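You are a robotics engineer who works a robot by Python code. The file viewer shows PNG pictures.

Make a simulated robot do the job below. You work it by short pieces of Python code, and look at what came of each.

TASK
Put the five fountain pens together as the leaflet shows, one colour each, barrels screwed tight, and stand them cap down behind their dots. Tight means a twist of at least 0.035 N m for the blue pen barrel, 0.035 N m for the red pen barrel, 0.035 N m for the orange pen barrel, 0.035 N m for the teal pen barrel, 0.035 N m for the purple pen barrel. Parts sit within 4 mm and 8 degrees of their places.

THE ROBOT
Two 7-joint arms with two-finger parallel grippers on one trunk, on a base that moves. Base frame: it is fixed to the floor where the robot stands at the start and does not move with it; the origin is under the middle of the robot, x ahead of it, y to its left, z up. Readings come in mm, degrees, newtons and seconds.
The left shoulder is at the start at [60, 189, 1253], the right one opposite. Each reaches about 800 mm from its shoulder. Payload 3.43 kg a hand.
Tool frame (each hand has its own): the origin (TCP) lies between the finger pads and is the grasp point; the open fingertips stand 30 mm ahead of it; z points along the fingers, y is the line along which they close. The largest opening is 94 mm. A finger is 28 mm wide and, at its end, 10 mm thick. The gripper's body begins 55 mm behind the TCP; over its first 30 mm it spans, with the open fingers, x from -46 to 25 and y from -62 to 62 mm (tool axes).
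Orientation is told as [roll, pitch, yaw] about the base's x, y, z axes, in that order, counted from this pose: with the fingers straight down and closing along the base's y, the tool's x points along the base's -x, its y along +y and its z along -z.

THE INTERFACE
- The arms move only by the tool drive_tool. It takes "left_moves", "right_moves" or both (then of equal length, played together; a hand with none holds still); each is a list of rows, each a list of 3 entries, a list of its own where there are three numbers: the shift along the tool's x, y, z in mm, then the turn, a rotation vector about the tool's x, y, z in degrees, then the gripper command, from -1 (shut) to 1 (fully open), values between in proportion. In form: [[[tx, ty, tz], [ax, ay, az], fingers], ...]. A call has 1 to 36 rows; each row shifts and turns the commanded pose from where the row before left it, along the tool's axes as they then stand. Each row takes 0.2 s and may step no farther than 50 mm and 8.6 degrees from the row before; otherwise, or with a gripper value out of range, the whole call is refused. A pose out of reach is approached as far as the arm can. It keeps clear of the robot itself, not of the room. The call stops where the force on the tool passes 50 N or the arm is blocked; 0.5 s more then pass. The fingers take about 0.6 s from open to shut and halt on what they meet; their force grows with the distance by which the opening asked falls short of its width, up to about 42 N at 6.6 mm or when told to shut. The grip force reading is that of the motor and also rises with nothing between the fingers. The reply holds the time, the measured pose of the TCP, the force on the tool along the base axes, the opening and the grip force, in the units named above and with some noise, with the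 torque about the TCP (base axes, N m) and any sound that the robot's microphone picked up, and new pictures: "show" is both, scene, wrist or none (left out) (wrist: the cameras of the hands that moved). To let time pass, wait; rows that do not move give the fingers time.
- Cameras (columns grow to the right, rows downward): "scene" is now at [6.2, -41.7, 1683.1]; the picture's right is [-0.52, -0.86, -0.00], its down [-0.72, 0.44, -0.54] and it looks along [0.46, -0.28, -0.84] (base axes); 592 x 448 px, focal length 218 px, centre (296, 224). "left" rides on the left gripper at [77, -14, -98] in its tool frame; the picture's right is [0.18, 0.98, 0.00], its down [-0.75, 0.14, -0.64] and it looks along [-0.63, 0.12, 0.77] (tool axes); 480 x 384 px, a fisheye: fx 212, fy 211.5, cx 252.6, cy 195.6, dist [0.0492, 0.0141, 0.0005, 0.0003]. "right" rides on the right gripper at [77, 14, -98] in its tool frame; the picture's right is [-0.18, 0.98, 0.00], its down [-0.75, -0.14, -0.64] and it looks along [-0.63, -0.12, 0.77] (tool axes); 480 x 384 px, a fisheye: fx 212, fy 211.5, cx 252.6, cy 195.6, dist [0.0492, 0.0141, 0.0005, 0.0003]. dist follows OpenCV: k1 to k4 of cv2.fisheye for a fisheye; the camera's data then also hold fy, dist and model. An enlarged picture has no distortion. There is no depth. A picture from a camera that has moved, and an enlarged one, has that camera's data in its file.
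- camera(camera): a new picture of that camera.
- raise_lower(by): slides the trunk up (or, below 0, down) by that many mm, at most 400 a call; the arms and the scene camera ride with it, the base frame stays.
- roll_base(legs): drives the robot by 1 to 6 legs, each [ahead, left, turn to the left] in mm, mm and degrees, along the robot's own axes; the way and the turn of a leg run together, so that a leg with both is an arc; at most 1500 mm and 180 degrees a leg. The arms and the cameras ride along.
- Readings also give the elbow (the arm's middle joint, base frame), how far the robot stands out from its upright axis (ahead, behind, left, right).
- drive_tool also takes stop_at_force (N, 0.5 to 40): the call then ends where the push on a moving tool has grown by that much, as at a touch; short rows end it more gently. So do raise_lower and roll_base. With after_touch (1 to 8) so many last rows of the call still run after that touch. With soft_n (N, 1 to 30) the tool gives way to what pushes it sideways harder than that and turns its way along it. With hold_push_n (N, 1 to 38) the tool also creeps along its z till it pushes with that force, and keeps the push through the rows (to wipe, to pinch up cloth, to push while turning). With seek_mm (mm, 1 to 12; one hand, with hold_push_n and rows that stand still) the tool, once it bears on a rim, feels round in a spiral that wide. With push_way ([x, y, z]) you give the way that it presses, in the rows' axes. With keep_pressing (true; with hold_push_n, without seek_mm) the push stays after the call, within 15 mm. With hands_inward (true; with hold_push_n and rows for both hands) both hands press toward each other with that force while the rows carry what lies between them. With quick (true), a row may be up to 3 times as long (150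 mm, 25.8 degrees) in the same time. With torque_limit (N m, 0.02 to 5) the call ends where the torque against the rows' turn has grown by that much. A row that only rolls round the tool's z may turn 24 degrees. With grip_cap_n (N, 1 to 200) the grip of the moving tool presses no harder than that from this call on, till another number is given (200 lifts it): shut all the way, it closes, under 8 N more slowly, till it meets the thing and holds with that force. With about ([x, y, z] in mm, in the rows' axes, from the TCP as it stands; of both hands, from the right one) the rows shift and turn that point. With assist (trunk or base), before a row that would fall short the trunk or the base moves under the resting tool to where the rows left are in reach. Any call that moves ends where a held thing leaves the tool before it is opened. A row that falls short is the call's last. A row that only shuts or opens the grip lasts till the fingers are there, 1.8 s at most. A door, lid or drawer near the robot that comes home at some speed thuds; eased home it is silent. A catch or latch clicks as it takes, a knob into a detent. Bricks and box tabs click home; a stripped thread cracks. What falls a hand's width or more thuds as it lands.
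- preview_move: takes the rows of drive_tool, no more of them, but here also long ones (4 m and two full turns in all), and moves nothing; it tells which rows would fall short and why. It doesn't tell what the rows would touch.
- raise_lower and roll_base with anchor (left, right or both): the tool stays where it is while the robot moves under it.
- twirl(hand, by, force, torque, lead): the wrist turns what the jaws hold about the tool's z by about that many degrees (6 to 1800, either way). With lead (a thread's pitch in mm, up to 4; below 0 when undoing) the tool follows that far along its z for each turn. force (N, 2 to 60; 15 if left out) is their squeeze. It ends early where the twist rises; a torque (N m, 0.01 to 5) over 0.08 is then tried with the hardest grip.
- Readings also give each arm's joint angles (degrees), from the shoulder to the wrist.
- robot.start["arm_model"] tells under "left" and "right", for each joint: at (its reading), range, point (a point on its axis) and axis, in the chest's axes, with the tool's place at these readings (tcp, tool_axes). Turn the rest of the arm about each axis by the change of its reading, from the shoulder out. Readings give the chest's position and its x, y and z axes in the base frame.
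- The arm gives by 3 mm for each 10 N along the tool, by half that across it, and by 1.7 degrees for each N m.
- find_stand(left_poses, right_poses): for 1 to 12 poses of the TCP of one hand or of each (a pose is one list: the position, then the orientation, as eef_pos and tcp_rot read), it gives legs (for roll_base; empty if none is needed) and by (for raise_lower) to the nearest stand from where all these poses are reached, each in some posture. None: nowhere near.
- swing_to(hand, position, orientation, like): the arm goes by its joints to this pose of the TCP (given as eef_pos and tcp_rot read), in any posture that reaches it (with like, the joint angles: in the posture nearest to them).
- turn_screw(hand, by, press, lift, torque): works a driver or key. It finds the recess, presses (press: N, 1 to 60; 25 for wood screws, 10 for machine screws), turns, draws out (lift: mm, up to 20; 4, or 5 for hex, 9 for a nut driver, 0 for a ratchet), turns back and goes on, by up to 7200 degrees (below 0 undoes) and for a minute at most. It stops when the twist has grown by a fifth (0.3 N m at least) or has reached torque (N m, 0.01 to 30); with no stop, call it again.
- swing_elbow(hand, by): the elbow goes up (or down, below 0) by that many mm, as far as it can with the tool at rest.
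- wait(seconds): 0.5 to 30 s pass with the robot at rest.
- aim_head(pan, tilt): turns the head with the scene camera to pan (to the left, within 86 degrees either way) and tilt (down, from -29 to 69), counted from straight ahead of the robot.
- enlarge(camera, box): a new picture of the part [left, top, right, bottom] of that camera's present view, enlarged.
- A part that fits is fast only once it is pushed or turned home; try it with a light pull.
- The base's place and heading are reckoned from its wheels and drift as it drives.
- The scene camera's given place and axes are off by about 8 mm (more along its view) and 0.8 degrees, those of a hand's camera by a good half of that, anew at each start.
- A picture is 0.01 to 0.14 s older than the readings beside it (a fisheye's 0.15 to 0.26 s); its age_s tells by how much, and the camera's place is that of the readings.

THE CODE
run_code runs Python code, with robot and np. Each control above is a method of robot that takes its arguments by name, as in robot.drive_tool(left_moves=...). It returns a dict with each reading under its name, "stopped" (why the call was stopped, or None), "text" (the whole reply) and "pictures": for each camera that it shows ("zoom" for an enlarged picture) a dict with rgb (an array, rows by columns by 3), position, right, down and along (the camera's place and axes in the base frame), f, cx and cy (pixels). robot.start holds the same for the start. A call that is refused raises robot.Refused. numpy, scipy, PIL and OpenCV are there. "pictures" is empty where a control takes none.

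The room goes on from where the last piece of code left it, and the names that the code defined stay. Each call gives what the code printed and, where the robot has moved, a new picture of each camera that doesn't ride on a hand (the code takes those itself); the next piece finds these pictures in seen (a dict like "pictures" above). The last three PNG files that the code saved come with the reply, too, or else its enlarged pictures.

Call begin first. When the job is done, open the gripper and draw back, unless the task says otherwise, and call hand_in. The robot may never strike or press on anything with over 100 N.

Request:
begin()

```text
The code runs in /workdir/runs/start0.
clock: 0.0
left_eef_pos: [450.7, -63.5, 1029.4]
left_tcp_rot: [0.1, 0.1, -0.1]
left_contact_force: [-0.5, -0.4, 0.2]
left_ft_torque: [-0.02, -0.01, -0.03]
left_finger_gap: 94.1
left_finger_force: 0.0
left_joint angles: [-32.7, 44.7, 12.4, 83.4, 0.0, 39.4, 32.6]
left_elbow: [282.0, 48.4, 1424.6]
right_eef_pos: [173.7, -529.4, 1092.5]
right_tcp_rot: [0.1, 0.2, -0.1]
right_contact_force: [-0.4, 0.5, 0.1]
right_ft_torque: [0.01, 0.03, 0.0]
right_finger_gap: 94.4
right_finger_force: 0.2
right_joint angles: [71.6, 19.8, 18.5, 108.6, 0.0, 33.1, -71.6]
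right_elbow: [120.3, -358.1, 1505.1]
trunk travel left (down, up): [-825.0, 165.0]
robot x, y, heading: [2.2, -1.9, 0.2]
stands out: [505.0, 230.0, 277.0, 591.0]
chest position: [-0.5, -2.5, 1252.4]
chest axes: [[1.0, 0.0, -0.0011], [0.0, 1.0, 0.0018], [0.0011, -0.0018, 1.0]]
head pan, tilt: [-31.0, 57.5]
at 0 s; pictures: scene
```

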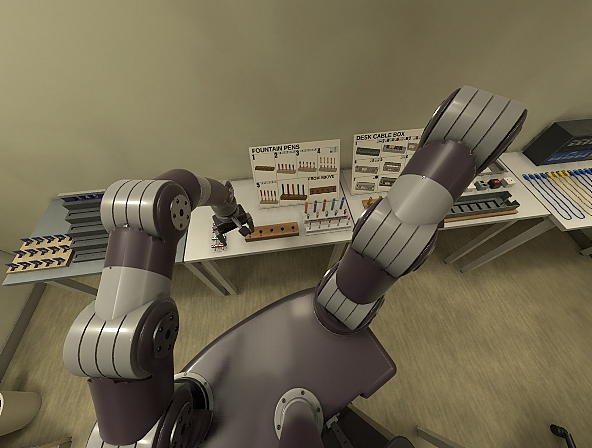

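```python
from PIL import Image
import os,time
print(robot.start.keys())
print(robot.start['arm_model'])
def sv(p,name):
    Image.fromarray(p['rgb']).save(name)
r=robot.enlarge(camera='scene',box=[240,135,350,215]); sv(r['pictures']['zoom'],'a.png')
print(r['text'])
r=robot.enlarge(camera='scene',box=[200,180,360,270]); sv(r['pictures']['zoom'],'b.png')
r=robot.camera(camera='left'); sv(r['pictures']['left'],'c.png')
print(r['text'])
print(os.getcwd())
```

```text
dict_keys(['stopped', 'text', 'clock', 'left_eef_pos', 'left_tcp_rot', 'left_contact_force', 'left_ft_torque', 'left_finger_gap', 'left_finger_force', 'left_joint angles', 'left_elbow', 'right_eef_pos', 'right_tcp_rot', 'right_contact_force', 'right_ft_torque', 'right_finger_gap', 'right_finger_force', 'right_joint angles', 'right_elbow', 'trunk travel left (down, up)', 'robot x, y, heading', 'stands out', 'chest position', 'chest axes', 'head pan, tilt', 'pictures', 'arm_model'])
{'left': {'at': [-32.67, 44.72, 12.42, 83.43, 0.05, 39.41, 32.63], 'range': [[-129.0, 129.0], [-18.0, 155.0], [-26.0, 95.0], [2.0, 147.0], [-164.0, 164.0], [-115.0, 55.0], [-172.0, 172.0]], 'point': [[58.8, 190.9, -99.9], [58.7, 191.0, 0.1], [152.6, 130.9, 113.1], [280.6, 48.9, 170.4], [349.5, 4.7, 125.8], [448.0, -58.6, -16.1], [448.1, -58.8, -86.1]], 'axis': [[-0.0011, 0.0018, 1.0], [0.5398, 0.8418, -0.0009], [0.5398, 0.8418, -0.0009], [0.5398, 0.8418, -0.0009], [-0.5355, 0.3442, 0.7712], [0.5392, 0.8422, -0.0015], [-0.0012, 0.0025, 1.0]], 'slides': [False, False, False, False, False, False, False], 'tcp': [448.3, -59.1, -221.1], 'tool_axes': [[-1.0, 0.0, -0.0012], [0.0, 1.0, -0.0025], [0.0012, -0.0025, -1.0]]}, 'right': {'at': [71.58, 19.84, 18.48, 108.55, -0.03, 33.09, -71.56], 'range': [[-129.0, 129.0], [-18.0, 155.0], [-26.0,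 95.0], [2.0, 147.0], [-164.0, 164.0], [-115.0, 55.0], [-172.0, 172.0]], 'point': [[58.8, -186.8, -99.2], [58.7, -186.6, 0.8], [75.5, -237.5, 150.2], [115.1, -356.5, 253.6], [139.3, -429.0, 200.2], [171.2, -524.7, 46.3], [171.3, -524.8, -23.7]], 'axis': [[0.0011, -0.0018, -1.0], [0.9488, 0.316, 0.0005], [0.9488, 0.316, 0.0005], [0.9488, 0.316, 0.0005], [0.1736, -0.52, -0.8364], [0.9486, 0.3163, 0.0002], [0.0011, -0.0025, -1.0]], 'slides': [False, False, False, False, False, False, False], 'tcp': [171.4, -525.2, -158.7], 'tool_axes': [[-1.0, 0.0, -0.0011], [0.0, 1.0, -0.0025], [0.0011, -0.0025, -1.0]]}}
5.38 times; it has an f, cx and cy of its own
taken
/workdir/runs/start0
at 0 s; pictures: a.png, b.png, c.png
```

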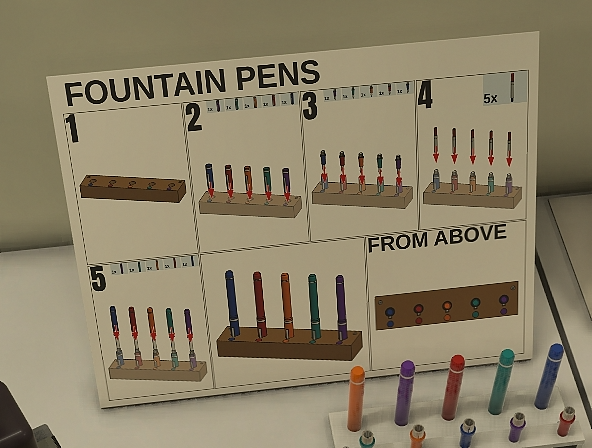

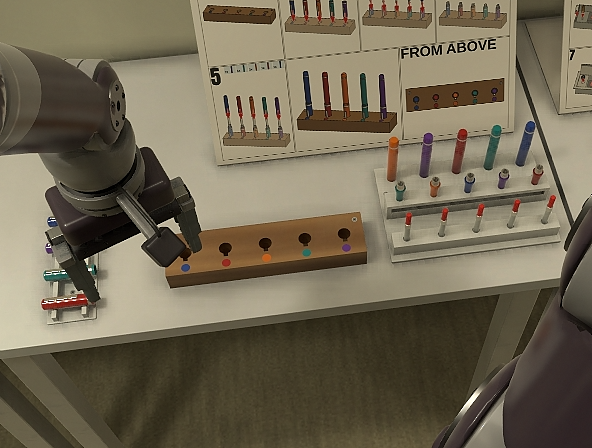

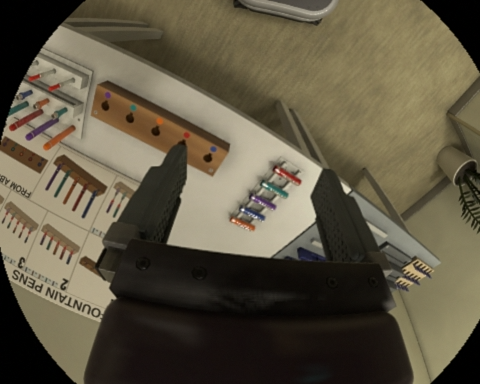

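```python
r=robot.enlarge(camera='scene',box=[272,145,342,195]); sv(r['pictures']['zoom'],'a.png')
print(r['text']); print({k:v for k,v in r['pictures']['zoom'].items() if k!='rgb'})
r=robot.enlarge(camera='scene',box=[295,190,365,243]); sv(r['pictures']['zoom'],'b.png')
r=robot.enlarge(camera='left',box=[210,145,330,241]); sv(r['pictures']['zoom'],'c.png')
print(r['text']); print({k:v for k,v in r['pictures']['zoom'].items() if k!='rgb'})
```

```text
8.46 times; it has an f, cx and cy of its own
{'position': array([   6.2,  -41.7, 1683.1]), 'right': array([-0.5153, -0.857 , -0.001 ]), 'down': array([-0.723 ,  0.4353, -0.5365]), 'along': array([ 0.4602, -0.2757, -0.8439]), 'f': 1840.3, 'cx': 203.0, 'cy': 680.7, 'age_s': 0.023}
3.82 times; it has an f, cx and cy of its own
{'position': array([ 373.3,  -76.9, 1128.2]), 'right': array([-0.1828,  0.9831,  0.0011]), 'down': array([0.755 , 0.1397, 0.6408]), 'along': array([ 0.6298,  0.118 , -0.7678]), 'f': 810.0, 'cx': 167.1, 'cy': 250.7, 'age_s': 0.162}
at 0 s; pictures: a.png, b.png, c.png
```

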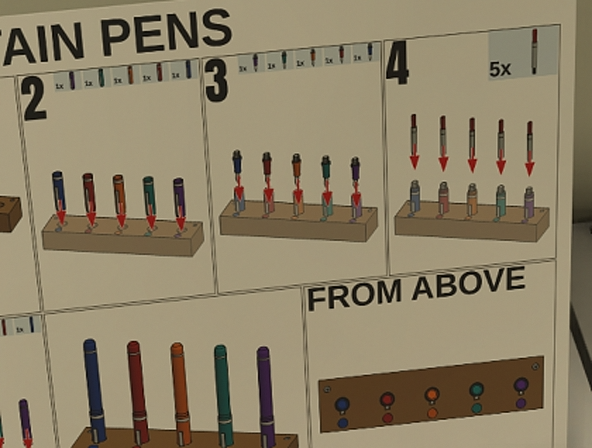

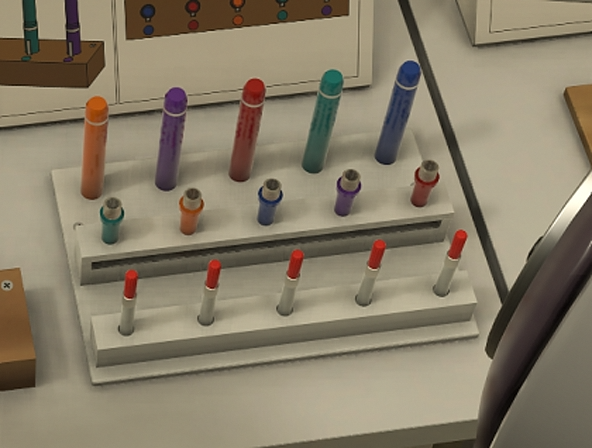

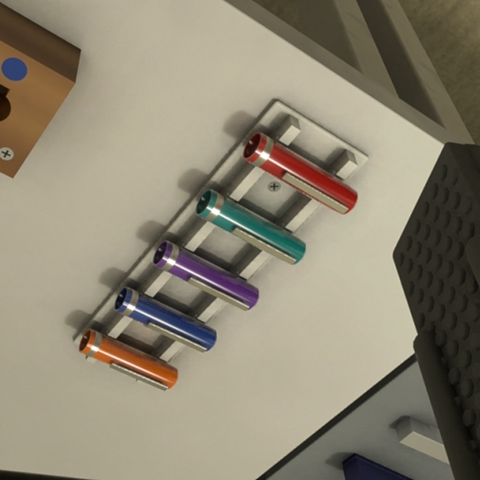

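```python
import cv2
from scipy.spatial.transform import Rotation as Rot
from scipy.optimize import least_squares
np.set_printoptions(precision=2,suppress=True,linewidth=160)
R0=np.diag([-1.,1,-1])
def rpy2R(r): return Rot.from_euler('xyz',r,degrees=True).as_matrix()@R0
def R2rpy(R): return Rot.from_matrix(R@R0.T).as_euler('xyz',degrees=True)
def camR(p):
    M=np.array([p['right'],p['down'],p['along']]).T
    U,_,Vt=np.linalg.svd(M); return U@Vt
def ray(p,u,v):
    if 'dist' in p and p['dist'] is not None:
        K=np.array([[p['f'],0,p['cx']],[0,p.get('fy',p['f']),p['cy']],[0,0,1.]])
        x=cv2.fisheye.undistortPoints(np.array([[[u,v]]],float),K,np.array(p['dist'],float))[0,0]
        d=np.array([x[0],x[1],1.])
    else: d=np.array([(u-p['cx'])/p['f'],(v-p['cy'])/p['f'],1.])
    d=camR(p)@d
    return np.array(p['position'],float),d/np.linalg.norm(d)
def proj(p,X):
    X=np.atleast_2d(np.array(X,float))
    c=(X-p['position'])@camR(p)
    if 'dist' in p and p['dist'] is not None:
        r=np.hypot(c[:,0],c[:,1]); th=np.arctan2(r,c[:,2]); k=p['dist']
        td=th*(1+k[0]*th**2+k[1]*th**4+k[2]*th**6+k[3]*th**8)
        o=np.c_[p['cx']+p['f']*td*c[:,0]/r,p['cy']+p.get('fy',p['f'])*td*c[:,1]/r]
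    else: o=np.c_[p['cx']+p['f']*c[:,0]/c[:,2],p['cy']+p['f']*c[:,1]/c[:,2]]
    return o if len(o)>1 else o[0]
def tri(rays):
    A=np.zeros((3,3));b=np.zeros(3)
    for o,d in rays:
        M=np.eye(3)-np.outer(d,d);A+=M;b+=M@o
    X=np.linalg.solve(A,b)
    return X,[round(float(np.linalg.norm(np.cross(X-o,d))),2) for o,d in rays]
def onz(p,u,v,z):
    o,d=ray(p,u,v); return o+d*(z-o[2])/d[2]
S1=robot.enlarge(camera='scene',box=[200,180,360,270])['pictures']['zoom']
L1=robot.camera(camera='left')['pictures']['left']
print({k:v for k,v in L1.items() if k!='rgb'})
for s,l in [((185.5,267.5),(213.5,149)),((226,262.5),(186.5,135)),((266.5,257.5),(160,121)),((306.5,253),(133,108)),((346,248),(108,95.5))]:
    print(tri([ray(S1,*s),ray(L1,*l)]))
```

```text
{'position': array([ 373.3,  -76.9, 1128.2]), 'right': array([-0.18,  0.98,  0.  ]), 'down': array([0.76, 0.14, 0.64]), 'along': array([ 0.63,  0.12, -0.77]), 'f': 212.0, 'cx': 252.6, 'cy': 195.6, 'fy': 211.5, 'dist': array([0.05, 0.01, 0.  , 0.  ]), 'model': 'fisheye', 'age_s': 0.162}
(array([ 637.74, -127.62,  636.34]), [3.1, 3.1])
(array([ 541.9 , -166.15,  767.09]), [5.32, 5.32])
(array([ 512.61, -211.7 ,  783.15]), [5.34, 5.34])
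(array([ 487.85, -257.2 ,  792.78]), [6.32, 6.32])
(array([ 466.68, -303.41,  795.61]), [6.27, 6.27])
at 0 s; pictures: 008_zoom.png
```

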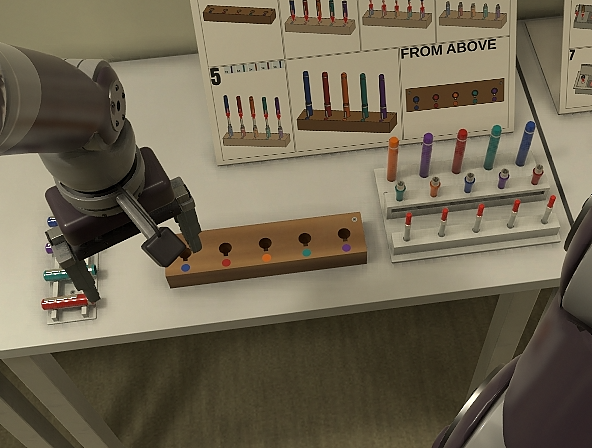

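```python
st=dict(robot.start)
GR={'left':1.0,'right':1.0}
def upd(r):
    global st
    if 'left_eef_pos' in r: st=r
    return r
def pose(h,r=None):
    r=r or st
    return np.array(r[h+'_eef_pos'],float),rpy2R(r[h+'_tcp_rot'])
def mkrows(p0,Ra,p1,Rb,g,step=30,astep=7,nmin=1):
    rv=Rot.from_matrix(Ra.T@Rb).as_rotvec()
    n=int(max(nmin,np.ceil(np.linalg.norm(p1-p0)/step),np.ceil(np.degrees(np.linalg.norm(rv))/astep)))
    rows=[];R=Ra.copy()
    for i in range(n):
        rows.append([[float(x) for x in R.T@(p1-p0)/n],[float(x) for x in np.degrees(rv)/n],float(g)])
        R=R@Rot.from_rotvec(rv/n).as_matrix()
    return rows
def brief(h,r=None):
    r=r or st
    print(h,'t',r['clock'],'pos',r[h+'_eef_pos'],'rot',r[h+'_tcp_rot'],'F',r[h+'_contact_force'],'T',r[h+'_ft_torque'],'gap',r[h+'_finger_gap'],'gf',r[h+'_finger_force'],'stop',r['stopped'])
def goto(h,p,R=None,g=None,step=30,astep=7,quiet=False,**kw):
    p0,Ra=pose(h)
    if R is None: R=Ra
    if g is not None: GR[h]=g
    rows=mkrows(p0,Ra,np.array(p,float),R,GR[h],step,astep)
    for i in range(0,len(rows),36):
        r=upd(robot.drive_tool(**{h+'_moves':rows[i:i+36]},**kw))
        if r['stopped']: break
    if not quiet or r['stopped']: brief(h)
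    return r
def prev(h,p,R):
    p0,Ra=pose(h)
    r=robot.preview_move(**{h+'_moves':mkrows(p0,Ra,np.array(p,float),R,GR[h],50,8.5)}); print(r['text']); return r
def shot(h):
    r=upd(robot.wait(seconds=0.5))
    p=robot.camera(camera=h)['pictures'][h]
    if h!='scene': p['tcp'],p['Rt']=pose(h)
    return p
V=[]
V.append(shot('left'))
r=goto('left',[470,-200,1000],rpy2R([0,0,-25]))
print(r['text'])
V.append(shot('left')); sv(V[-1],'a.png')
```

```text
left t 2.8 pos [466.2, -187.6, 1002.8] rot [-0.3, -0.1, -23.0] F [-1.6, 0.1, 0.1] T [0.01, -0.01, -0.02] gap 94.1 gf 0.1 stop None
clock: 2.8
left_eef_pos: [466.2, -187.6, 1002.8]
left_tcp_rot: [-0.3, -0.1, -23.0]
left_contact_force: [-1.6, 0.1, 0.1]
left_ft_torque: [0.01, -0.01, -0.02]
left_finger_gap: 94.1
left_finger_force: 0.1
left_joint angles: [-42.7, 67.5, 2.6, 54.4, 0.2, 55.0, 19.5]
left_elbow: [283.6, -19.8, 1339.1]
left hand out of reach, approached as far as the arm can: row 5 (row 5: joint 6 at its end (1 is at the shoulder); short by 10.0 mm and 2.0 degrees)
right_eef_pos: [173.7, -529.3, 1092.4]
right_tcp_rot: [0.1, 0.2, -0.1]
right_contact_force: [0.7, 0.4, -0.3]
right_ft_torque: [0.01, -0.02, -0.01]
right_finger_gap: 94.4
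right_finger_force: 0.1
right_joint angles: [71.5, 19.8, 18.5, 108.6, -0.1, 33.1, -71.4]
right_elbow: [119.9, -360.0, 1506.3]
left joints allow a turn about the tool's z of: [190.0, -150.0]
trunk travel left (down, up): [-825.0, 165.0]
robot x, y, heading: [2.2, -1.9, 0.2]
stands out: [519.0, 230.0, 279.0, 591.0]
chest position: [-0.5, -2.9, 1252.4]
chest axes: [[1.0, 0.0, -0.001], [0.0, 1.0, 0.0021], [0.001, -0.0021, 1.0]]
head pan, tilt: [-31.0, 57.5]
at 3 s; pictures: scene, a.png
```

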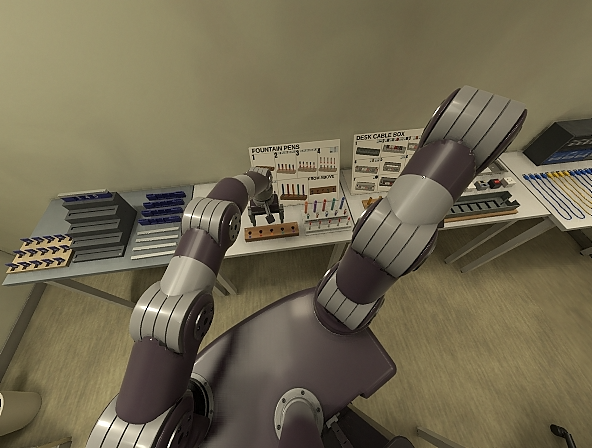

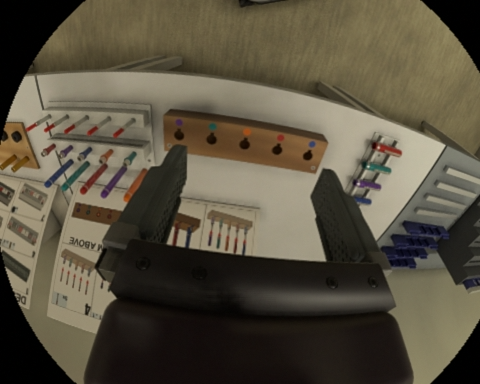

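```python
V1=V[1]
D=[]
for s,l in [((312,144.5),(213.5,149)),((280,137.5),(186.5,135)),((246.5,131.5),(160,121)),((212.5,126),(133,108)),((179,122),(108,95.5))]:
    X,e=tri([ray(V1,*s),ray(V[0],*l)]); print(X,e); D.append(X)
def zoom(h,box):
    p=robot.enlarge(camera=h,box=[int(round(b)) for b in box])['pictures']['zoom']
    if h!='scene': p['tcp'],p['Rt']=pose(h)
    return p
z=zoom('left',[160,70,330,206]); sv(z,'a.png')
z2=zoom('left',[15,85,175,213]); sv(z2,'b.png')
# FK / IK
AM=robot.start['arm_model']
def fk(h,q,chest=None,pts=False):
    m=AM[h]; Rr=np.eye(3); t=np.zeros(3); P=[]
    for i in range(7):
        a=np.array(m['axis'][i]);a=a/np.linalg.norm(a);pt=np.array(m['point'][i])
        P.append(Rr@pt+t)
        Ri=Rot.from_rotvec(a*np.radians(q[i]-m['at'][i])).as_matrix()
        t=Rr@(pt-Ri@pt)+t; Rr=Rr@Ri
    C=np.array(st['chest axes']).T; c=np.array(st['chest position']) if chest is None else chest
    p=C@(Rr@np.array(m['tcp'])+t)+c; R=C@Rr@np.array(m['tool_axes']).T
    if pts: return p,R,[C@x+c for x in P]
    return p,R
for h in ['left','right']:
    p,R=fk(h,st[h+'_joint angles']); print(p,R2rpy(R),st[h+'_eef_pos'])
def ik(h,p,R,q0=None,dz=0,w=0.003):
    q0=np.array(st[h+'_joint angles'] if q0 is None else q0,float); rg=np.array(AM[h]['range'])
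    c=np.array(st['chest position'])+[0,0,dz]
    q0=np.clip(q0,rg[:,0]+1.1,rg[:,1]-1.1)
    def f(q):
        pp,RR=fk(h,q,c); return np.r_[pp-p,200*Rot.from_matrix(RR@R.T).as_rotvec(),w*(q-q0)]
    s=least_squares(f,q0,bounds=(rg[:,0]+1,rg[:,1]-1))
    return s.x,np.linalg.norm(s.fun[:6])
```

```text
[ 546.54 -111.7   809.04] [0.47, 0.47]
[ 526.61 -159.06  808.69] [0.09, 0.09]
[ 507.95 -206.12  805.95] [0.01, 0.01]
[ 486.46 -251.35  811.26] [0.51, 0.51]
[ 467.89 -298.94  808.67] [0.46, 0.46]
[ 463.12 -186.18 1004.35] [ -0.24  -0.23 -23.08] [466.4, -187.7, 1002.6]
[ 171.04 -527.38 1092.4 ] [ 0.    0.05 -0.02] [173.8, -529.4, 1092.4]
at 3 s; pictures: a.png, b.png
```

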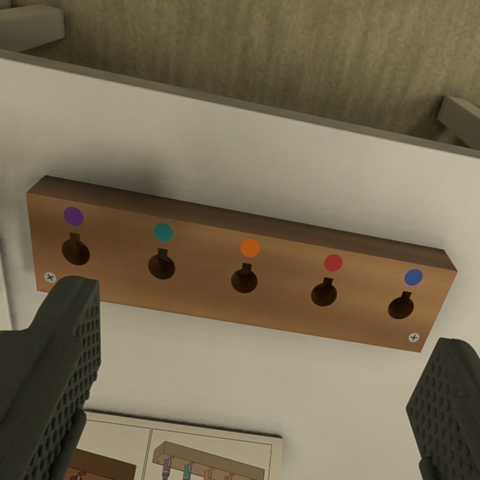

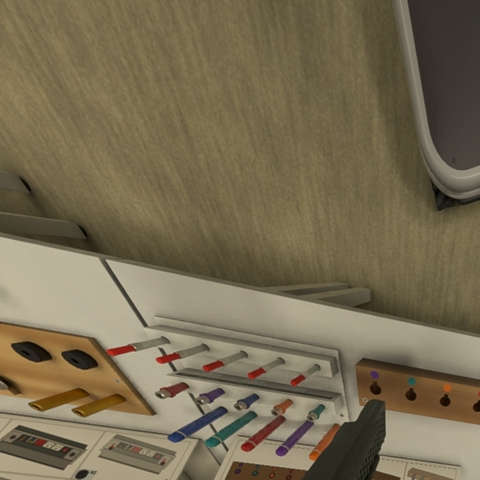

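```python
TH=-22.8
U=np.array([np.cos(np.radians(TH)),np.sin(np.radians(TH)),0]); W=np.array([-U[1],U[0],0]); Z=np.array([0,0,1.])
def T(u,v,z): return u*U+v*W+z*Z
def iT(X): X=np.array(X); return np.array([X@U,X@W,X[2]])
for X in D: print(iT(X))
print('caps',[iT(onz(V[0],*q,800)) for q in [(287,175),(274,189),(263,202),(252,213),(243,224)]])
print('edge',[iT(onz(V1,*q,780)) for q in [(120,74),(240,87),(440,143)]])
print('barrel tops',[iT(onz(S1,*q,885)) for q in [(393,139),(428,136),(462,132),(497,128),(531,124)]])
print('sec',[iT(onz(S1,*q,845)) for q in [(400,184),(538,167)]])
print('cart',[iT(onz(S1,*q,845)) for q in [(409,215),(553,197)]])
print('leaflet bottom',[iT(onz(S1,*q,780)) for q in [(217,164),(515,131)]])
print('sh',iT([60,189,1253]),iT([60,-189,1253]))
for dz in [0,-80,-150,-220,-300]:
    out=[]
    for (u,v,z) in [(565,110,830),(565,110,1000),(565,-95,830),(565,-95,1000),(540,-160,830),(540,-300,830),(620,-160,880),(620,-300,880),(620,-300,1000),(565,230,800)]:
        q,e=ik('right',T(u,v,z),rpy2R([0,0,TH]),dz=dz); out.append((round(e),int(q[5])))
    print(dz,out)
```

```text
[547.12 108.82 809.04]
[547.1   57.44 808.69]
[548.14   6.82 805.95]
[545.86 -43.2  811.26]
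[547.18 -94.26 808.67]
caps [array([524.79, 250.86, 800.  ]), array([565.27, 250.43, 800.  ]), array([605.21, 251.97, 800.  ]), array([644.41, 250.41, 800.  ]), array([685.29, 252.6 , 800.  ])]
edge [array([ 485.56, -204.3 ,  780.  ]), array([489.51, -13.61, 780.  ]), array([482.87, 389.65, 780.  ])]
barrel tops [array([ 637.01, -171.99,  885.  ]), array([ 635.39, -216.38,  885.  ]), array([ 635.52, -260.07,  885.  ]), array([ 635.48, -305.32,  885.  ]), array([ 635.61, -349.61,  885.  ])]
sec [array([ 595.21, -175.46,  845.  ]), array([ 596.01, -355.87,  845.  ])]
cart [array([ 547.45, -178.41,  845.  ]), array([ 547.97, -362.23,  845.  ])]
leaflet bottom [array([709.68,  59.83, 780.  ]), array([ 707.15, -364.91,  780.  ])]
sh [ -17.93  197.48 1253.  ] [ 128.55 -150.98 1253.  ]
0 [(0, 37), (0, 45), (0, 21), (0, 32), (0, 15), (0, 20), (0, 33), (0, 39), (0, 46), (28, 53)]
-80 [(0, 39), (0, 53), (0, 24), (0, 42), (0, 19), (0, 24), (0, 38), (0, 43), (0, 53), (13, 53)]
-150 [(0, 43), (16, 53), (0, 30), (0, 52), (0, 25), (0, 30), (0, 44), (0, 49), (17, 53), (11, 53)]
-220 [(0, 50), (38, 53), (0, 38), (20, 53), (0, 34), (0, 37), (0, 53), (4, 53), (39, 53), (17, 53)]
-300 [(10, 53), (66, 53), (0, 49), (52, 53), (0, 45), (0, 49), (20, 53), (26, 53), (67, 53), (30, 53)]
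at 3 s; pictures: none, as the robot has not moved
```

```python
def tR(yaw=0,tilt=0,side=0):
    # yaw relative to table; tilt>0: fingers point forward (camera below/behind)
    return Rot.from_euler('z',TH+yaw,degrees=True).as_matrix()@Rot.from_euler('y',-tilt,degrees=True).as_matrix()@Rot.from_euler('x',side,degrees=True).as_matrix()@R0
print(iT(tR(0,45)[:,2]),iT(tR(0,45)[:,0]))
CAL={'left':np.zeros(6),'right':np.zeros(6)}
def fix(p,h,c=None):
    c=CAL[h] if c is None else c
    R=camR(p); q=dict(p); q['position']=np.array(p['position'])+R@c[:3]
    R2=R@Rot.from_rotvec(np.radians(c[3:])).as_matrix()
    q['right'],q['down'],q['along']=R2.T; return q
def look(h,X,half=40,base=None):
    b=fix(base or robot.camera(camera=h)['pictures'][h],h)
    u,v=proj(b,X)
    u=np.clip(u,half,480-half); v=np.clip(v,half,384-half)
    p=zoom(h,[u-half,v-half,u+half,v+half]); p['h']=h
    return p
DOT=[T(547.1,108.6-50.8*i,809) for i in range(5)]
def finddot(p,X):
    u,v=proj(fix(p,p['h']),X); im=p['rgb'].astype(float)
    d=np.linalg.norm(X-p['position']); r=4.5*p['f']/d
    return u,v,r
OBS={'left':[],'right':[]}
def mosaic(ims,name,cols=3,size=None):
    ims=[i['rgb'] if isinstance(i,dict) else i for i in ims]
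    if size: ims=[cv2.resize(i,(size,int(size*i.shape[0]/i.shape[1])),interpolation=cv2.INTER_AREA) for i in ims]
    H=max(i.shape[0] for i in ims);Wd=max(i.shape[1] for i in ims); rows=-(-len(ims)//cols)
    o=np.zeros((rows*H,min(cols,len(ims))*Wd,3),np.uint8)
    for k,i in enumerate(ims): o[k//cols*H:k//cols*H+i.shape[0],k%cols*Wd:k%cols*Wd+i.shape[1]]=i
    Image.fromarray(o).save(name)
def calview(h):
    b=shot(h); b['h']=h
    zs=[look(h,X,30,b) for X in DOT]
    OBS[h].append((b,zs)); return b,zs
r=goto('left',T(520,40,940),tR(0,15))
b,zs=calview('left'); mosaic([b]+zs,'a.png')
for z in zs: print({k:v for k,v in z.items() if k not in('rgb','Rt')})
```

```text
[ 0.71  0.   -0.71] [-0.71 -0.   -0.71]
left t 4.6 pos [495.4, -164.1, 940.3] rot [0.1, -15.0, -23.1] F [-0.2, 0.0, -0.7] T [-0.01, -0.04, 0.03] gap 94.1 gf 0.0 stop None
{'position': array([ 399.1, -140.7, 1014.8]), 'right': array([ 0.22,  0.97, -0.05]), 'down': array([ 0.57, -0.09,  0.82]), 'along': array([ 0.79, -0.21, -0.58]), 'f': 1375.1, 'cx': -194.3, 'cy': 781.8, 'age_s': 0.176, 'tcp': array([ 495.5, -164.2,  940.4]), 'h': 'left'}
{'position': array([ 399.1, -140.7, 1014.8]), 'right': array([ 0.22,  0.97, -0.05]), 'down': array([ 0.57, -0.09,  0.82]), 'along': array([ 0.79, -0.21, -0.58]), 'f': 1424.0, 'cx': 102.1, 'cy': 855.1, 'age_s': 0.176, 'tcp': array([ 495.5, -164.2,  940.4]), 'h': 'left'}
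{'position': array([ 399.1, -140.7, 1014.8]), 'right': array([ 0.22,  0.97, -0.05]), 'down': array([ 0.57, -0.09,  0.82]), 'along': array([ 0.79, -0.21, -0.58]), 'f': 1364.0, 'cx': 440.9, 'cy': 893.7, 'age_s': 0.176, 'tcp': array([ 495.5, -164.2,  940.4]), 'h': 'left'}
{'position': array([ 399.1, -140.7, 1014.8]), 'right': array([ 0.22,  0.97, -0.05]), 'down': array([ 0.57, -0.09,  0.82]), 'along': array([ 0.79, -0.21, -0.58]), 'f': 1223.2, 'cx': 723.6, 'cy': 887.2, 'age_s': 0.176, 'tcp': array([ 495.5, -164.2,  940.4]), 'h': 'left'}
{'position': array([ 399.1, -140.7, 1014.8]), 'right': array([ 0.22,  0.97, -0.05]), 'down': array([ 0.57, -0.09,  0.82]), 'along': array([ 0.79, -0.21, -0.58]), 'f': 1037.7, 'cx': 928.5, 'cy': 847.7, 'age_s': 0.176, 'tcp': array([ 495.5, -164.2,  940.4]), 'h': 'left'}
at 5 s; pictures: scene, a.png
```

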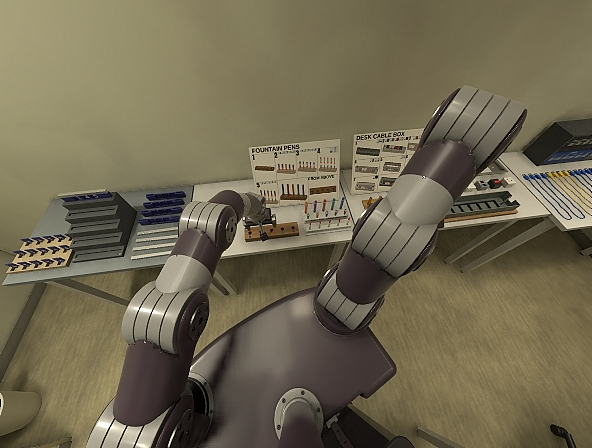

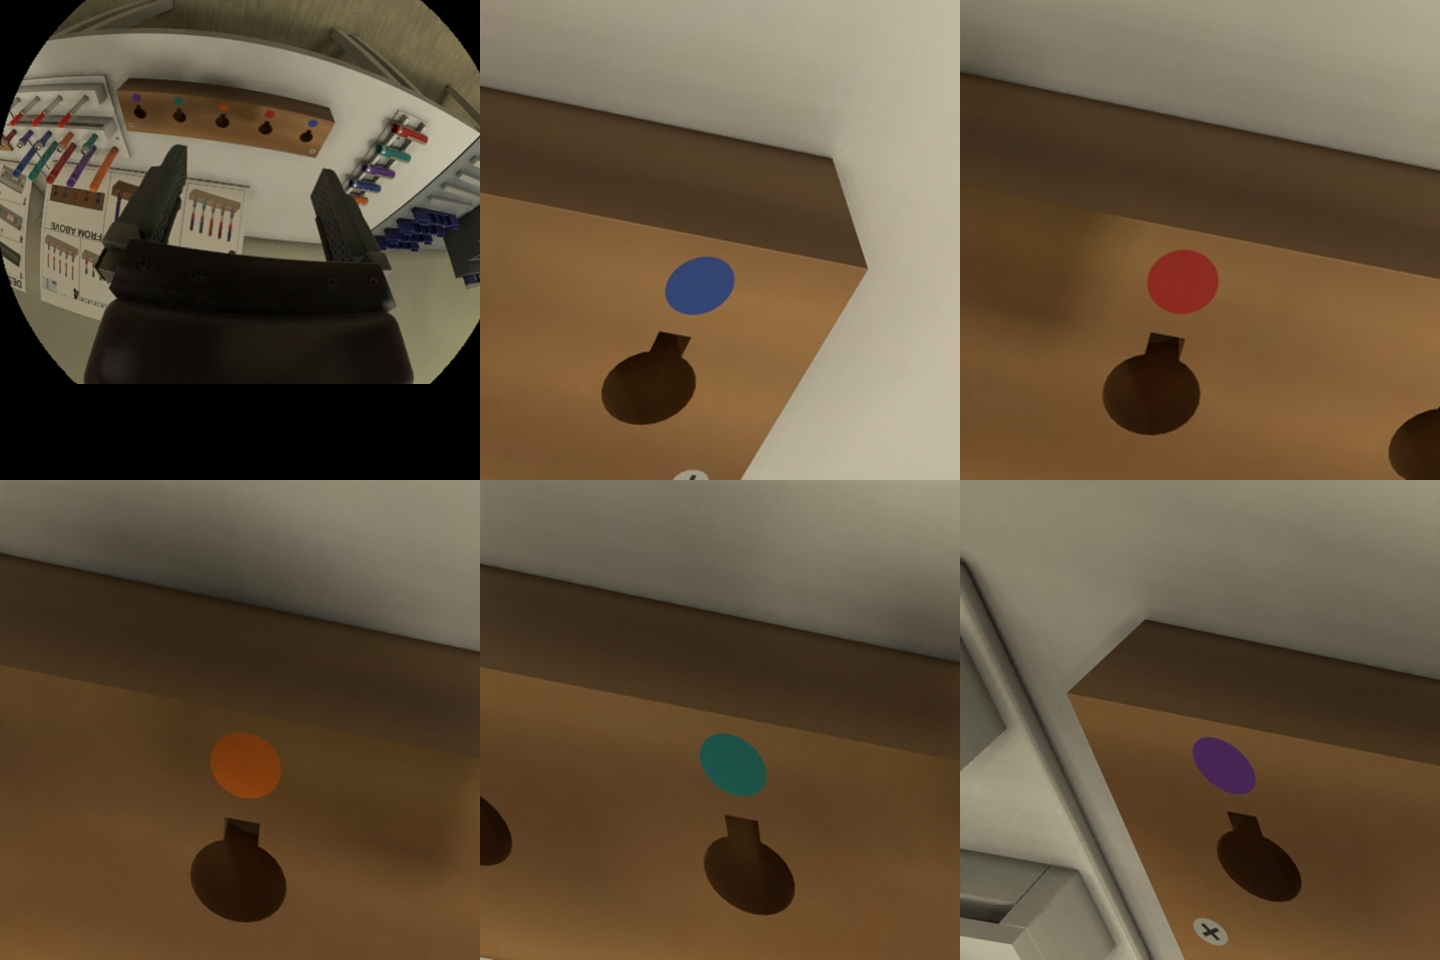

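```python
views=[((530,80,900),(0,35)),((520,0,920),(-30,30)),((530,100,930),(-60,20)),((500,60,960),(30,10)),((520,120,1000),(-30,0)),((500,20,900),(0,10))]
ims=[]
for p,a in views:
    q,e=ik('left',T(*p),tR(*a)); print(q,e)
    if e>1: continue
    r=goto('left',T(*p),tR(*a))
    if r['stopped']: break
    b,zs=calview('left'); ims.append(b)
mosaic(ims,'a.png')
```

```text
[-37.86  49.58  72.24  15.31 -44.56  12.25  56.33] 0.0012334412088141685
left t 6.3 pos [519.4, -132.5, 900.6] rot [0.2, -34.8, -23.1] F [-0.6, 0.0, 0.5] T [-0.01, 0.01, -0.01] gap 94.1 gf 0.1 stop None
[ -40.71   61.06   22.29   65.04 -109.65   -6.39   99.26] 0.0016888881431770355
left t 8.1 pos [479.4, -201.9, 920.1] rot [0.1, -29.6, -53.2] F [-0.2, -0.9, 0.3] T [0.0, 0.04, 0.01] gap 94.1 gf 0.0 stop None
[ -26.76   72.32    1.73   65.93 -148.2   -32.59   98.05] 0.000594253087732464
left t 10.1 pos [526.7, -111.5, 929.5] rot [0.0, -20.2, -82.9] F [0.6, -0.3, -0.7] T [-0.02, 0.0, 0.04] gap 94.1 gf 0.1 stop None
[-40.49  72.31 -10.59  77.6  -13.09  34.61  58.08] 0.0009731279711740851
left t 12.2 pos [505.8, -123.8, 943.3] rot [-3.1, -16.3, -40.7] F [0.0, -0.5, 0.3] T [0.03, -0.01, -0.01] gap 94.1 gf 0.1 stop None
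[ -26.64   69.63  -12.31   77.35 -163.    -42.01  141.49] 43.10441391190292
[ -38.79   79.3   -12.31   82.92 -156.54  -15.65  171.  ] 39.914406013027524
at 13 s; pictures: scene, a.png
```

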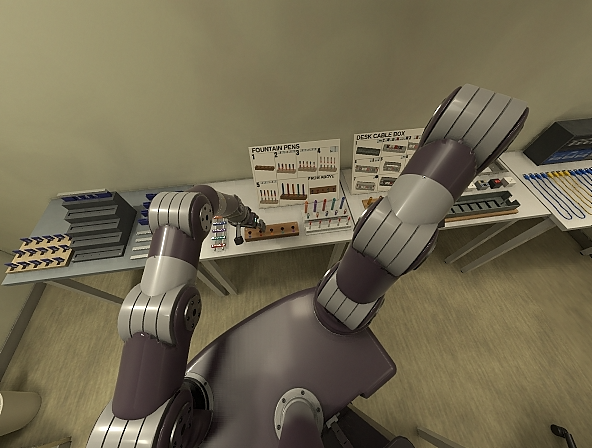

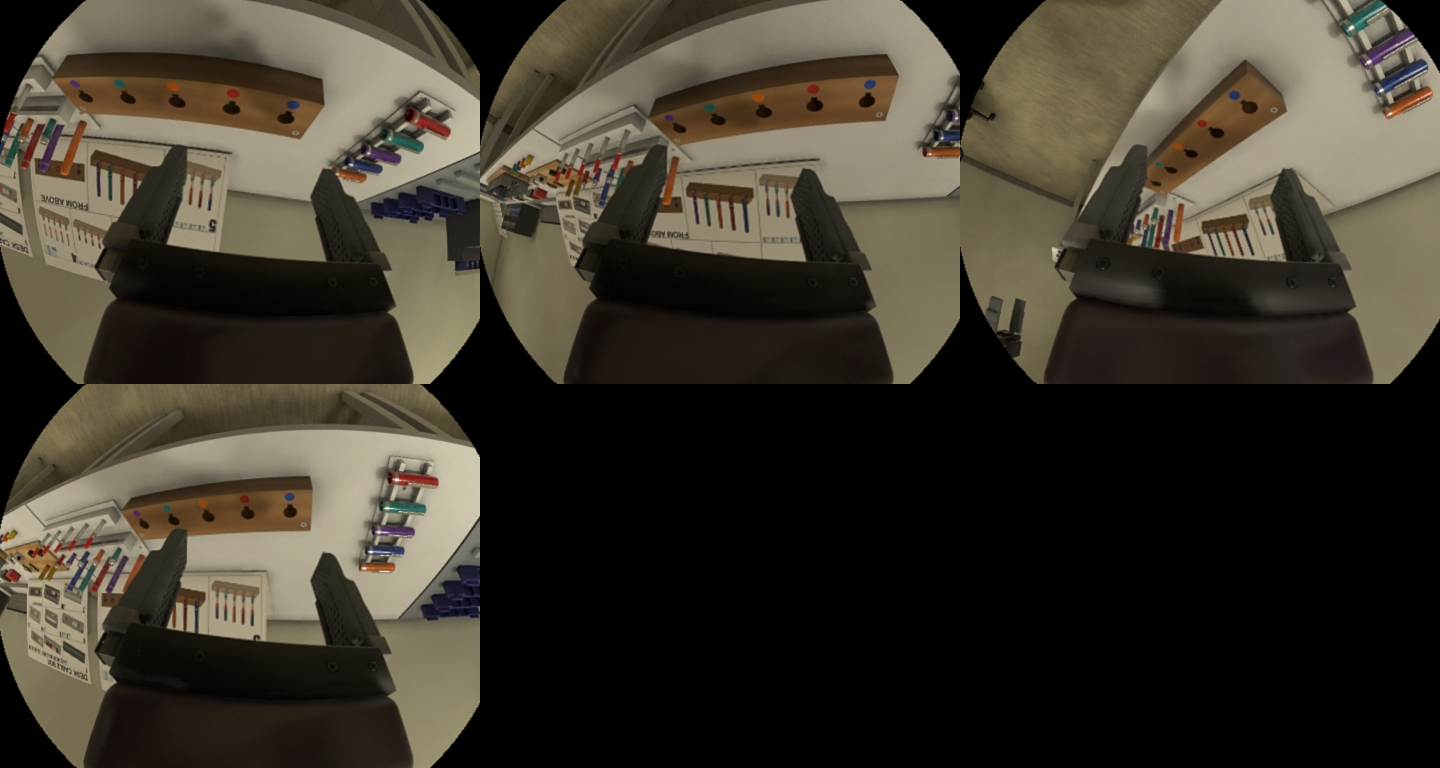

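```python
print(st['text'][:900])
def dotc(p,X,i):
    pf=fix(p,p['h']); u,v=proj(pf,X); im=cv2.GaussianBlur(p['rgb'].astype(np.float32),(0,0),1.0)+4
    R_,G_,B_=im[...,0],im[...,1],im[...,2]
    s=[B_/R_,R_/G_,R_/B_,G_/R_,B_/G_][i]; s=np.log(s)
    thr=[0.15,0.85,1.45,0.2,0.1][i]
    m=(s>thr).astype(np.uint8)
    m=cv2.morphologyEx(m,cv2.MORPH_OPEN,np.ones((3,3),np.uint8))
    cs,_=cv2.findContours(m,cv2.RETR_EXTERNAL,cv2.CHAIN_APPROX_NONE)
    best=None
    for c in cs:
        if len(c)<40: continue
        e=cv2.fitEllipse(c); a=cv2.contourArea(c); ae=np.pi*e[1][0]*e[1][1]/4
        if abs(a/ae-1)>0.03: continue
        P=np.array([onz(pf,*q,X[2]) for q in c[::3,0].astype(float)])
        A=np.c_[2*P[:,:2],np.ones(len(P))]; so=np.linalg.lstsq(A,(P[:,:2]**2).sum(1),rcond=None)[0]
        rr=np.sqrt(so[2]+so[:2]@so[:2]); res=np.std(np.linalg.norm(P[:,:2]-so[:2],axis=1))
        C=np.r_[so[:2],X[2]]
        if 4.5<rr<6.8 and res<0.25 and np.linalg.norm(C-X)<20 and im[int(e[0][1]),int(e[0][0])].max()>55: best=(proj(pf,C),rr,res)
    return best
def gather(h):
    ob=[]
    for k,(b,zs) in enumerate(OBS[h]):
        for i,z in enumerate(zs):
            d=dotc(z,DOT[i],i)
            if d: ob.append((k,i,z,d[0]))
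            print(None if not d else (round(d[1],2),round(d[2],2)),end=' ')
        print()
    return ob
def BA(obs,hs):
    def f(x):
        P=x[:15].reshape(5,3); o=[]
        for j,h in enumerate(hs):
            c=x[15+6*j:21+6*j]
            for k,i,z,uv in obs[h]:
                oo,d=ray(fix(z,h,c),*uv); o+=list(np.cross(P[i]-oo,d))
        for j,h in enumerate(hs):
            c=x[15+6*j:21+6*j]; o+=list(c[:3]/4*0.1)+list(c[3:]/0.4*0.1)
        return np.array(o)
    s=least_squares(f,np.r_[np.ravel(DOT),np.zeros(6*len(hs))])
    n=len(s.fun)-6*len(hs); e=np.linalg.norm(s.fun[:n].reshape(-1,3),axis=1)
    print('res',e); print('sd',np.sqrt(np.diag(np.linalg.inv(s.jac.T@s.jac)))*np.sqrt((e**2).mean()/2))
    for P in s.x[:15].reshape(5,3): print(iT(P))
    print(s.x[15:].reshape(-1,6)); return s.x
ob={'left':gather('left')}
x=BA(ob,['left'])
```

```text
clock: 12.7
left_eef_pos: [506.0, -123.8, 943.7]
left_tcp_rot: [-3.1, -16.3, -40.8]
left_contact_force: [-1.3, -0.8, 0.6]
left_mean force: [0.01, 0.01, 0.2]
left_ft_torque: [0.01, -0.02, 0.04]
left_finger_gap: 94.1
left_finger_force: 0.0
left_joint angles: [-32.8, 70.3, -7.4, 83.0, -163.4, -19.0, 156.6]
left_elbow: [316.8, 23.4, 1347.4]
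right_eef_pos: [173.3, -529.3, 1091.3]
right_tcp_rot: [0.1, 0.2, -0.1]
right_contact_force: [0.8, -0.4, -0.2]
right_mean force: [0.09, 0.06, 0.12]
right_ft_torque: [0.0, -0.01, -0.01]
right_finger_gap: 94.4
right_finger_force: 0.0
right_joint angles: [71.6, 20.8, 16.1, 109.9, -0.1, 33.2, -71.5]
right_elbow: [114.5, -357.4, 1504.7]
trunk travel left (down, up): [-823.0, 167.0]
robot x, y, heading: [2.2, -1.9, 0.2]
stands out: [560.0, 230.0, 277.0, 591.0]
chest position: [1.9, -3.1, 1251.2]
chest axes: [[1.0, 0.0, -0.0012], [0.0, 1.0, 0.0019], [0.0012, -0.0
(np.float64(5.46), np.float64(0.05)) (np.float64(5.42), np.float64(0.04)) (np.float64(5.56), np.float64(0.04)) (np.float64(5.54), np.float64(0.06)) (np.float64(5.59), np.float64(0.06)) 
(np.float64(5.68), np.float64(0.05)) (np.float64(5.7), np.float64(0.05)) (np.float64(5.72), np.float64(0.05)) (np.float64(5.72), np.float64(0.07)) (np.float64(5.77), np.float64(0.11)) 
(np.float64(5.53), np.float64(0.07)) (np.float64(5.57), np.float64(0.06)) (np.float64(5.67), np.float64(0.05)) (np.float64(5.64), np.float64(0.05)) (np.float64(5.68), np.float64(0.06)) 
(np.float64(5.56), np.float64(0.04)) (np.float64(5.52), np.float64(0.05)) (np.float64(5.63), np.float64(0.06)) (np.float64(5.53), np.float64(0.08)) None 
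(np.float64(5.46), np.float64(0.05)) (np.float64(5.46), np.float64(0.05)) (np.float64(5.55), np.float64(0.05)) (np.float64(5.5), np.float64(0.07)) (np.float64(5.55), np.float64(0.07)) 
res [1.11 1.03 0.91 0.75 0.7  0.51 0.35 0.16 0.29 0.23 0.6  0.5  0.45 0.41 0.11 0.57 0.62 0.76 1.05 1.36 1.32 1.22 1.22 0.98]
sd [0.63 0.49 1.99 0.63 0.53 1.88 0.66 0.67 1.79 0.69 0.87 1.73 0.81 1.69 2.12 1.21 2.41 0.74 0.31 0.23 0.25]
[542.02 106.03 806.42]
[541.78  55.34 806.83]
[541.55   4.89 807.39]
[541.34 -45.47 807.84]
[541.67 -96.38 807.2 ]
[[ -0.08 -12.02  -2.48  -0.82  -0.13  -0.13]]
at 13 s; pictures: none, as the robot has not moved
```

```python
for b,zs in OBS['left']:
    print(b['Rt'].T@(b['position']-b['tcp']), Rot.from_matrix(b['Rt'].T@camR(b)).as_euler('xyz',degrees=True), b['position']-zs[0]['position'])
def swing(h,p,R,like=None):
    kw={} if like is None else {'like':[float(x) for x in like]}
    r=upd(robot.swing_to(hand=h,position=[float(x) for x in p],orientation=[float(x) for x in R2rpy(R)],**kw)); brief(h); print(st[h+'_joint angles']); return r
def shot(h):
    r=upd(robot.wait(seconds=0.5))
    p=robot.camera(camera=h)['pictures'][h]; p['h']=h
    if h!='scene':
        p['tcp'],p['Rt']=pose(h); p['q']=np.array(st[h+'_joint angles']); p['chest']=np.array(st['chest position'])
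    return p
for phi in [30,45]:
  for u in [525,605,685]:
    R=tR(-90,-phi); 
    for q0 in [[-10,60,20,60,60,40,-60],[-10,60,20,60,-120,-40,120]]:
        q,e=ik('left',T(u,235,810),R,q0); print(phi,u,q,round(e,1))
  for v in [106,4,-97]:
    for q0 in [[-30,50,70,20,-40,10,50],[-30,50,70,20,-120,-30,120],[-30,50,70,20,120,-30,-120]]:
        q,e=ik('left',T(550,v,850),tR(0,90-phi),q0); print('place',90-phi,v,q,round(e,1))
```

```text
[ 75.18 -15.69 -97.37] [-39.93  -0.02  79.47] [0. 0. 0.]
[ 77.67 -13.49 -97.92] [-39.96  -0.17  79.37] [0. 0. 0.]
[ 77.94 -14.49 -97.44] [-39.96  -0.15  79.36] [0. 0. 0.]
[ 76.08 -13.71 -98.31] [-39.8   -0.02  79.43] [0. 0. 0.]
[ 77.67 -12.7  -98.02] [-39.86   0.1   79.35] [0. 0. 0.]
30 525 [-29.21 108.72 -12.31  35.92 -36.71  54.   -60.67] 13.5
30 525 [-29.21 108.72 -12.31  35.92 -36.71  54.   -60.67] 13.5
30 605 [-27.87 114.12 -12.31  19.64 -34.23  53.82 -68.46] 61.8
30 605 [-27.87 114.12 -12.31  19.64 -34.23  53.82 -68.46] 61.8
30 685 [-26.51 112.84 -12.31  19.63 -35.24  45.01 -69.62] 117.8
30 685 [ -16.5   105.93  -12.31   38.62 -163.    -19.     60.8 ] 167.9
place 60 106 [-35.92  69.36  60.91  23.    20.39 -34.33 -10.42] 0.0
place 60 106 [-35.92  71.01  50.41  36.84  18.18 -39.04  -7.66] 0.0
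place 60 106 [-35.92  70.9   71.78   3.    25.36 -27.31 -16.18] 0.0
place 60 4 [ -49.14   79.24   58.6     3.   -126.68   28.63  144.22] 0.0
place 60 4 [ -49.14   79.24   58.6     3.   -126.68   28.63  144.22] 0.0
place 60 4 [-49.14  79.25  58.59   3.    53.31 -28.61 -35.78] 0.0
place 60 -97 [-59.83  98.29  29.7    3.   -98.3   31.82 120.41] 0.0
place 60 -97 [ -59.83   96.28   27.54   10.62 -103.7    32.48  126.78] 0.0
place 60 -97 [-59.83  98.31  29.67   3.    81.7  -31.8  -59.6 ] 0.0
45 525 [-32.57 107.83 -12.31  43.68 -53.17  54.   -45.54] 35.2
45 525 [-32.57 107.83 -12.31  43.68 -53.17  54.   -45.54] 35.2
45 605 [-30.88 114.   -12.31  24.96 -50.32  54.   -56.69] 75.3
45 605 [-30.88 114.   -12.31  24.96 -50.32  54.   -56.69] 75.3
45 685 [-29.45 114.45 -12.31  19.63 -50.38  49.06 -60.92] 128.3
45 685 [-29.45 114.45 -12.31  19.63 -50.38  49.06 -60.92] 128.3
place 45 106 [ -34.94   65.84   70.55    3.   -113.5     9.34  122.43] 0.0
place 45 106 [ -34.94   65.46   69.64    5.11 -117.96    9.7   126.95] 0.0
place 45 106 [-34.94  65.85  70.54   3.    66.48  -9.32 -57.55] 0.0
place 45 4 [-47.35  74.72  57.23   3.   -81.13  17.31  98.62] 0.0
place 45 4 [ -47.35   72.95   48.49   20.28 -102.83   17.55  121.34] 0.0
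place 45 4 [-47.35  74.73  57.22   3.    98.85 -17.29 -81.37] 0.0
place 45 -97 [-57.64  95.04  27.36   3.   -59.27  28.04  82.25] 0.0
place 45 -97 [-57.64  92.35  17.06  25.03 -76.33  24.58 101.24] 0.0
place 45 -97 [-57.64  94.48  27.08   4.62 119.44 -27.63 -96.29] 0.0
at 13 s; pictures: none, as the robot has not moved
```

```python
RC={h:np.mean([b['Rt'].T@camR(b) for b,zs in OBS['left']],0) for h in ['left']}
U_,_,Vt=np.linalg.svd(RC['left']); RC['left']=U_@Vt
print(RC['left'].T, [ (round(b['age_s'],3)) for b,zs in OBS['left']])
def fromtcp(z,h):
    q=dict(z); q['position']=z['tcp']+z['Rt']@np.array([77,-14 if h=='left' else 14,-98.])
    q['right'],q['down'],q['along']=(z['Rt']@RC[h]).T; return q
ob2={'left':[(k,i,fromtcp(z,'left'),uv) for k,i,z,uv in ob['left']]}
x=BA(ob2,['left'])
for b,zs in OBS['left']:
    print(b['position']-fromtcp(b,'left')['position'])
for k in range(3):
    b=shot('left'); print(b['position'],b['tcp'],b['chest'],st['robot x, y, heading'],b['position']-fromtcp(b,'left')['position'])
```

```text
[[ 0.18  0.98  0.  ]
 [-0.75  0.14 -0.64]
 [-0.63  0.12  0.77]] [0.176, 0.156, 0.166, 0.187, 0.175]
res [0.57 0.69 0.83 0.82 0.67 0.23 0.12 0.2  0.21 0.29 0.02 0.16 0.3  0.38 0.37 0.38 0.41 0.48 0.53 0.88 0.83 0.76 0.71 0.3 ]
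sd [0.41 0.32 1.31 0.41 0.35 1.23 0.43 0.43 1.17 0.45 0.57 1.13 0.53 1.1  1.4  0.8  1.59 0.48 0.21 0.15 0.17]
[541.18 105.17 817.97]
[541.41  55.44 817.89]
[541.66   5.8  817.92]
[541.94 -43.9  817.84]
[540.81 -92.19 819.53]
[[-2.41 -1.09 -2.52  0.04  0.34 -0.15]]
[ 1.11 -2.31 -0.13]
[-0.27  0.67 -0.45]
[-0.71  0.14 -0.95]
[ 0.38 -0.71  0.61]
[ 0.37  1.39 -0.24]
[ 423.9  -62.6 1016.5] [ 506.  -123.8  943.6] [   1.9   -3.1 1251.2] [2.2, -1.9, 0.2] [ 0.47  1.39 -0.14]
[ 423.9  -62.6 1016.5] [ 506.  -123.7  943.6] [   1.9   -3.1 1251.2] [2.2, -1.9, 0.2] [ 0.47  1.29 -0.14]
[ 423.9  -62.6 1016.5] [ 506.  -123.7  943.6] [   1.9   -3.1 1251.2] [2.2, -1.9, 0.2] [ 0.47  1.29 -0.14]
at 14 s; pictures: scene
```

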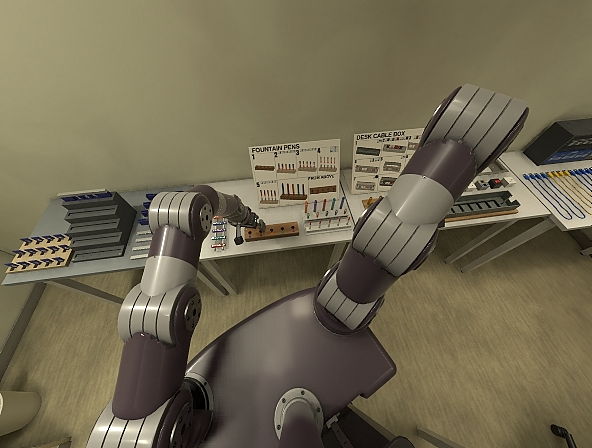

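```python
DOT=[T(541.4,105.4-49.8*i,818) for i in range(5)]
CAL['left']=np.array([-2.41,-1.09,-2.52,0.04,0.34,-0.15])
P0=T(520,60,960); Rr=tR(0,10)
q,e=ik('left',P0,Rr,[-35,55,20,70,0,35,30]); print(q,e)
swing('left',P0,Rr,q)
for d in [(0,0,0),(10,0,0),(0,0,0),(-10,0,0),(0,0,0),(0,10,0),(0,0,0),(0,-10,0),(0,0,0),(0,0,10),(0,0,0),(0,0,-10),(0,0,0)]:
    goto('left',P0+T(*d),Rr,quiet=True)
    b=shot('left'); z=look('left',DOT[1],30,b); uv=dotc(z,DOT[1],1)[0]
    print(d,'tcp',iT(b['tcp']-P0),'cam-tcp',iT(b['position']-fromtcp(b,'left')['position']),'dot cam',iT(onz(fix(z,'left'),*uv,818))[:2],'dot tcp',iT(onz(fix(fromtcp(z,'left'),'left'),*uv,818))[:2],b['chest'])
```

```text
[-38.06  62.56  13.98  58.28  -4.5   35.61  18.7 ] 0.00010081583417788028
left t 17.4 pos [502.0, -146.8, 959.6] rot [0.1, -9.8, -22.6] F [-1.1, -1.3, -0.2] T [-0.01, 0.0, -0.01] gap 94.1 gf 0.1 stop None
[-38.1, 63.8, 10.2, 61.6, -4.5, 35.0, 18.8]
(0, 0, 0) tcp [1.2  0.72 1.2 ] cam-tcp [ 0.56  0.53 -0.32] dot cam [542.68  56.23] dot tcp [542.63  55.28] [   0.3   -2.6 1250.9]
(10, 0, 0) tcp [ 9.53 -0.01  0.3 ] cam-tcp [ 0.94  0.49 -1.95] dot cam [542.44  55.77] dot tcp [542.56  55.38] [   0.3   -2.7 1250.9]
(0, 0, 0) tcp [-0.42 -0.07 -1.4 ] cam-tcp [-0.21  0.12 -0.15] dot cam [541.29  55.53] dot tcp [541.69  55.48] [   0.2   -2.6 1250.9]
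(-10, 0, 0) tcp [-11.19  -0.26   0.3 ] cam-tcp [-0.19  0.92  0.23] dot cam [541.78  55.93] dot tcp [541.36  55.16] [   0.1   -2.6 1250.9]
(0, 0, 0) tcp [1.48 0.29 0.6 ] cam-tcp [ 0.21 -0.82 -0.82] dot cam [542.98  54.75] dot tcp [542.63  55.45] [   0.3   -2.6 1250.9]
(0, 10, 0) tcp [-0.1  10.26 -0.4 ] cam-tcp [-0.54 -0.38  0.36] dot cam [541.35  55.12] dot tcp [541.26  55.43] [   0.3   -2.5 1250.9]
(0, 0, 0) tcp [-0.83 -0.14  0.3 ] cam-tcp [0.83 0.13 0.19] dot cam [542.99  55.92] dot tcp [541.46  55.59] [   0.2   -2.7 1250.9]
(0, -10, 0) tcp [ 1.02 -9.45 -0.5 ] cam-tcp [-0.51  0.33  1.57] dot cam [543.5   55.38] dot tcp [542.53  55.13] [   0.2   -2.7 1250.9]
(0, 0, 0) tcp [-0.08  0.4  -0.6 ] cam-tcp [ 1.4  -0.78 -0.29] dot cam [543.34  54.89] dot tcp [542.07  55.46] [   0.3   -2.6 1250.9]
(0, 0, 10) tcp [ 0.1  -0.29 11.8 ] cam-tcp [-0.55 -0.62 -1.25] dot cam [541.6   55.94] dot tcp [543.13  56.27] [   0.2   -2.6 1250.9]
(0, 0, 0) tcp [-0.28 -0.67 -1.6 ] cam-tcp [-0.58 -0.01  0.36] dot cam [541.27  55.8 ] dot tcp [541.95  55.53] [   0.3   -2.6 1250.9]
(0, 0, -10) tcp [-1.29  0.43 -8.3 ] cam-tcp [ 0.89 -0.91 -0.74] dot cam [541.91  55.  ] dot tcp [541.8   55.47] [   0.3   -2.6 1250.9]
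(0, 0, 0) tcp [ 1.38  0.03 -1.3 ] cam-tcp [-0.98  1.68 -0.12] dot cam [541.13  55.81] dot tcp [541.78  55.04] [   0.3   -2.6 1250.9]
at 32 s; pictures: scene, 111_zoom.png, 115_zoom.png, 119_zoom.png
```

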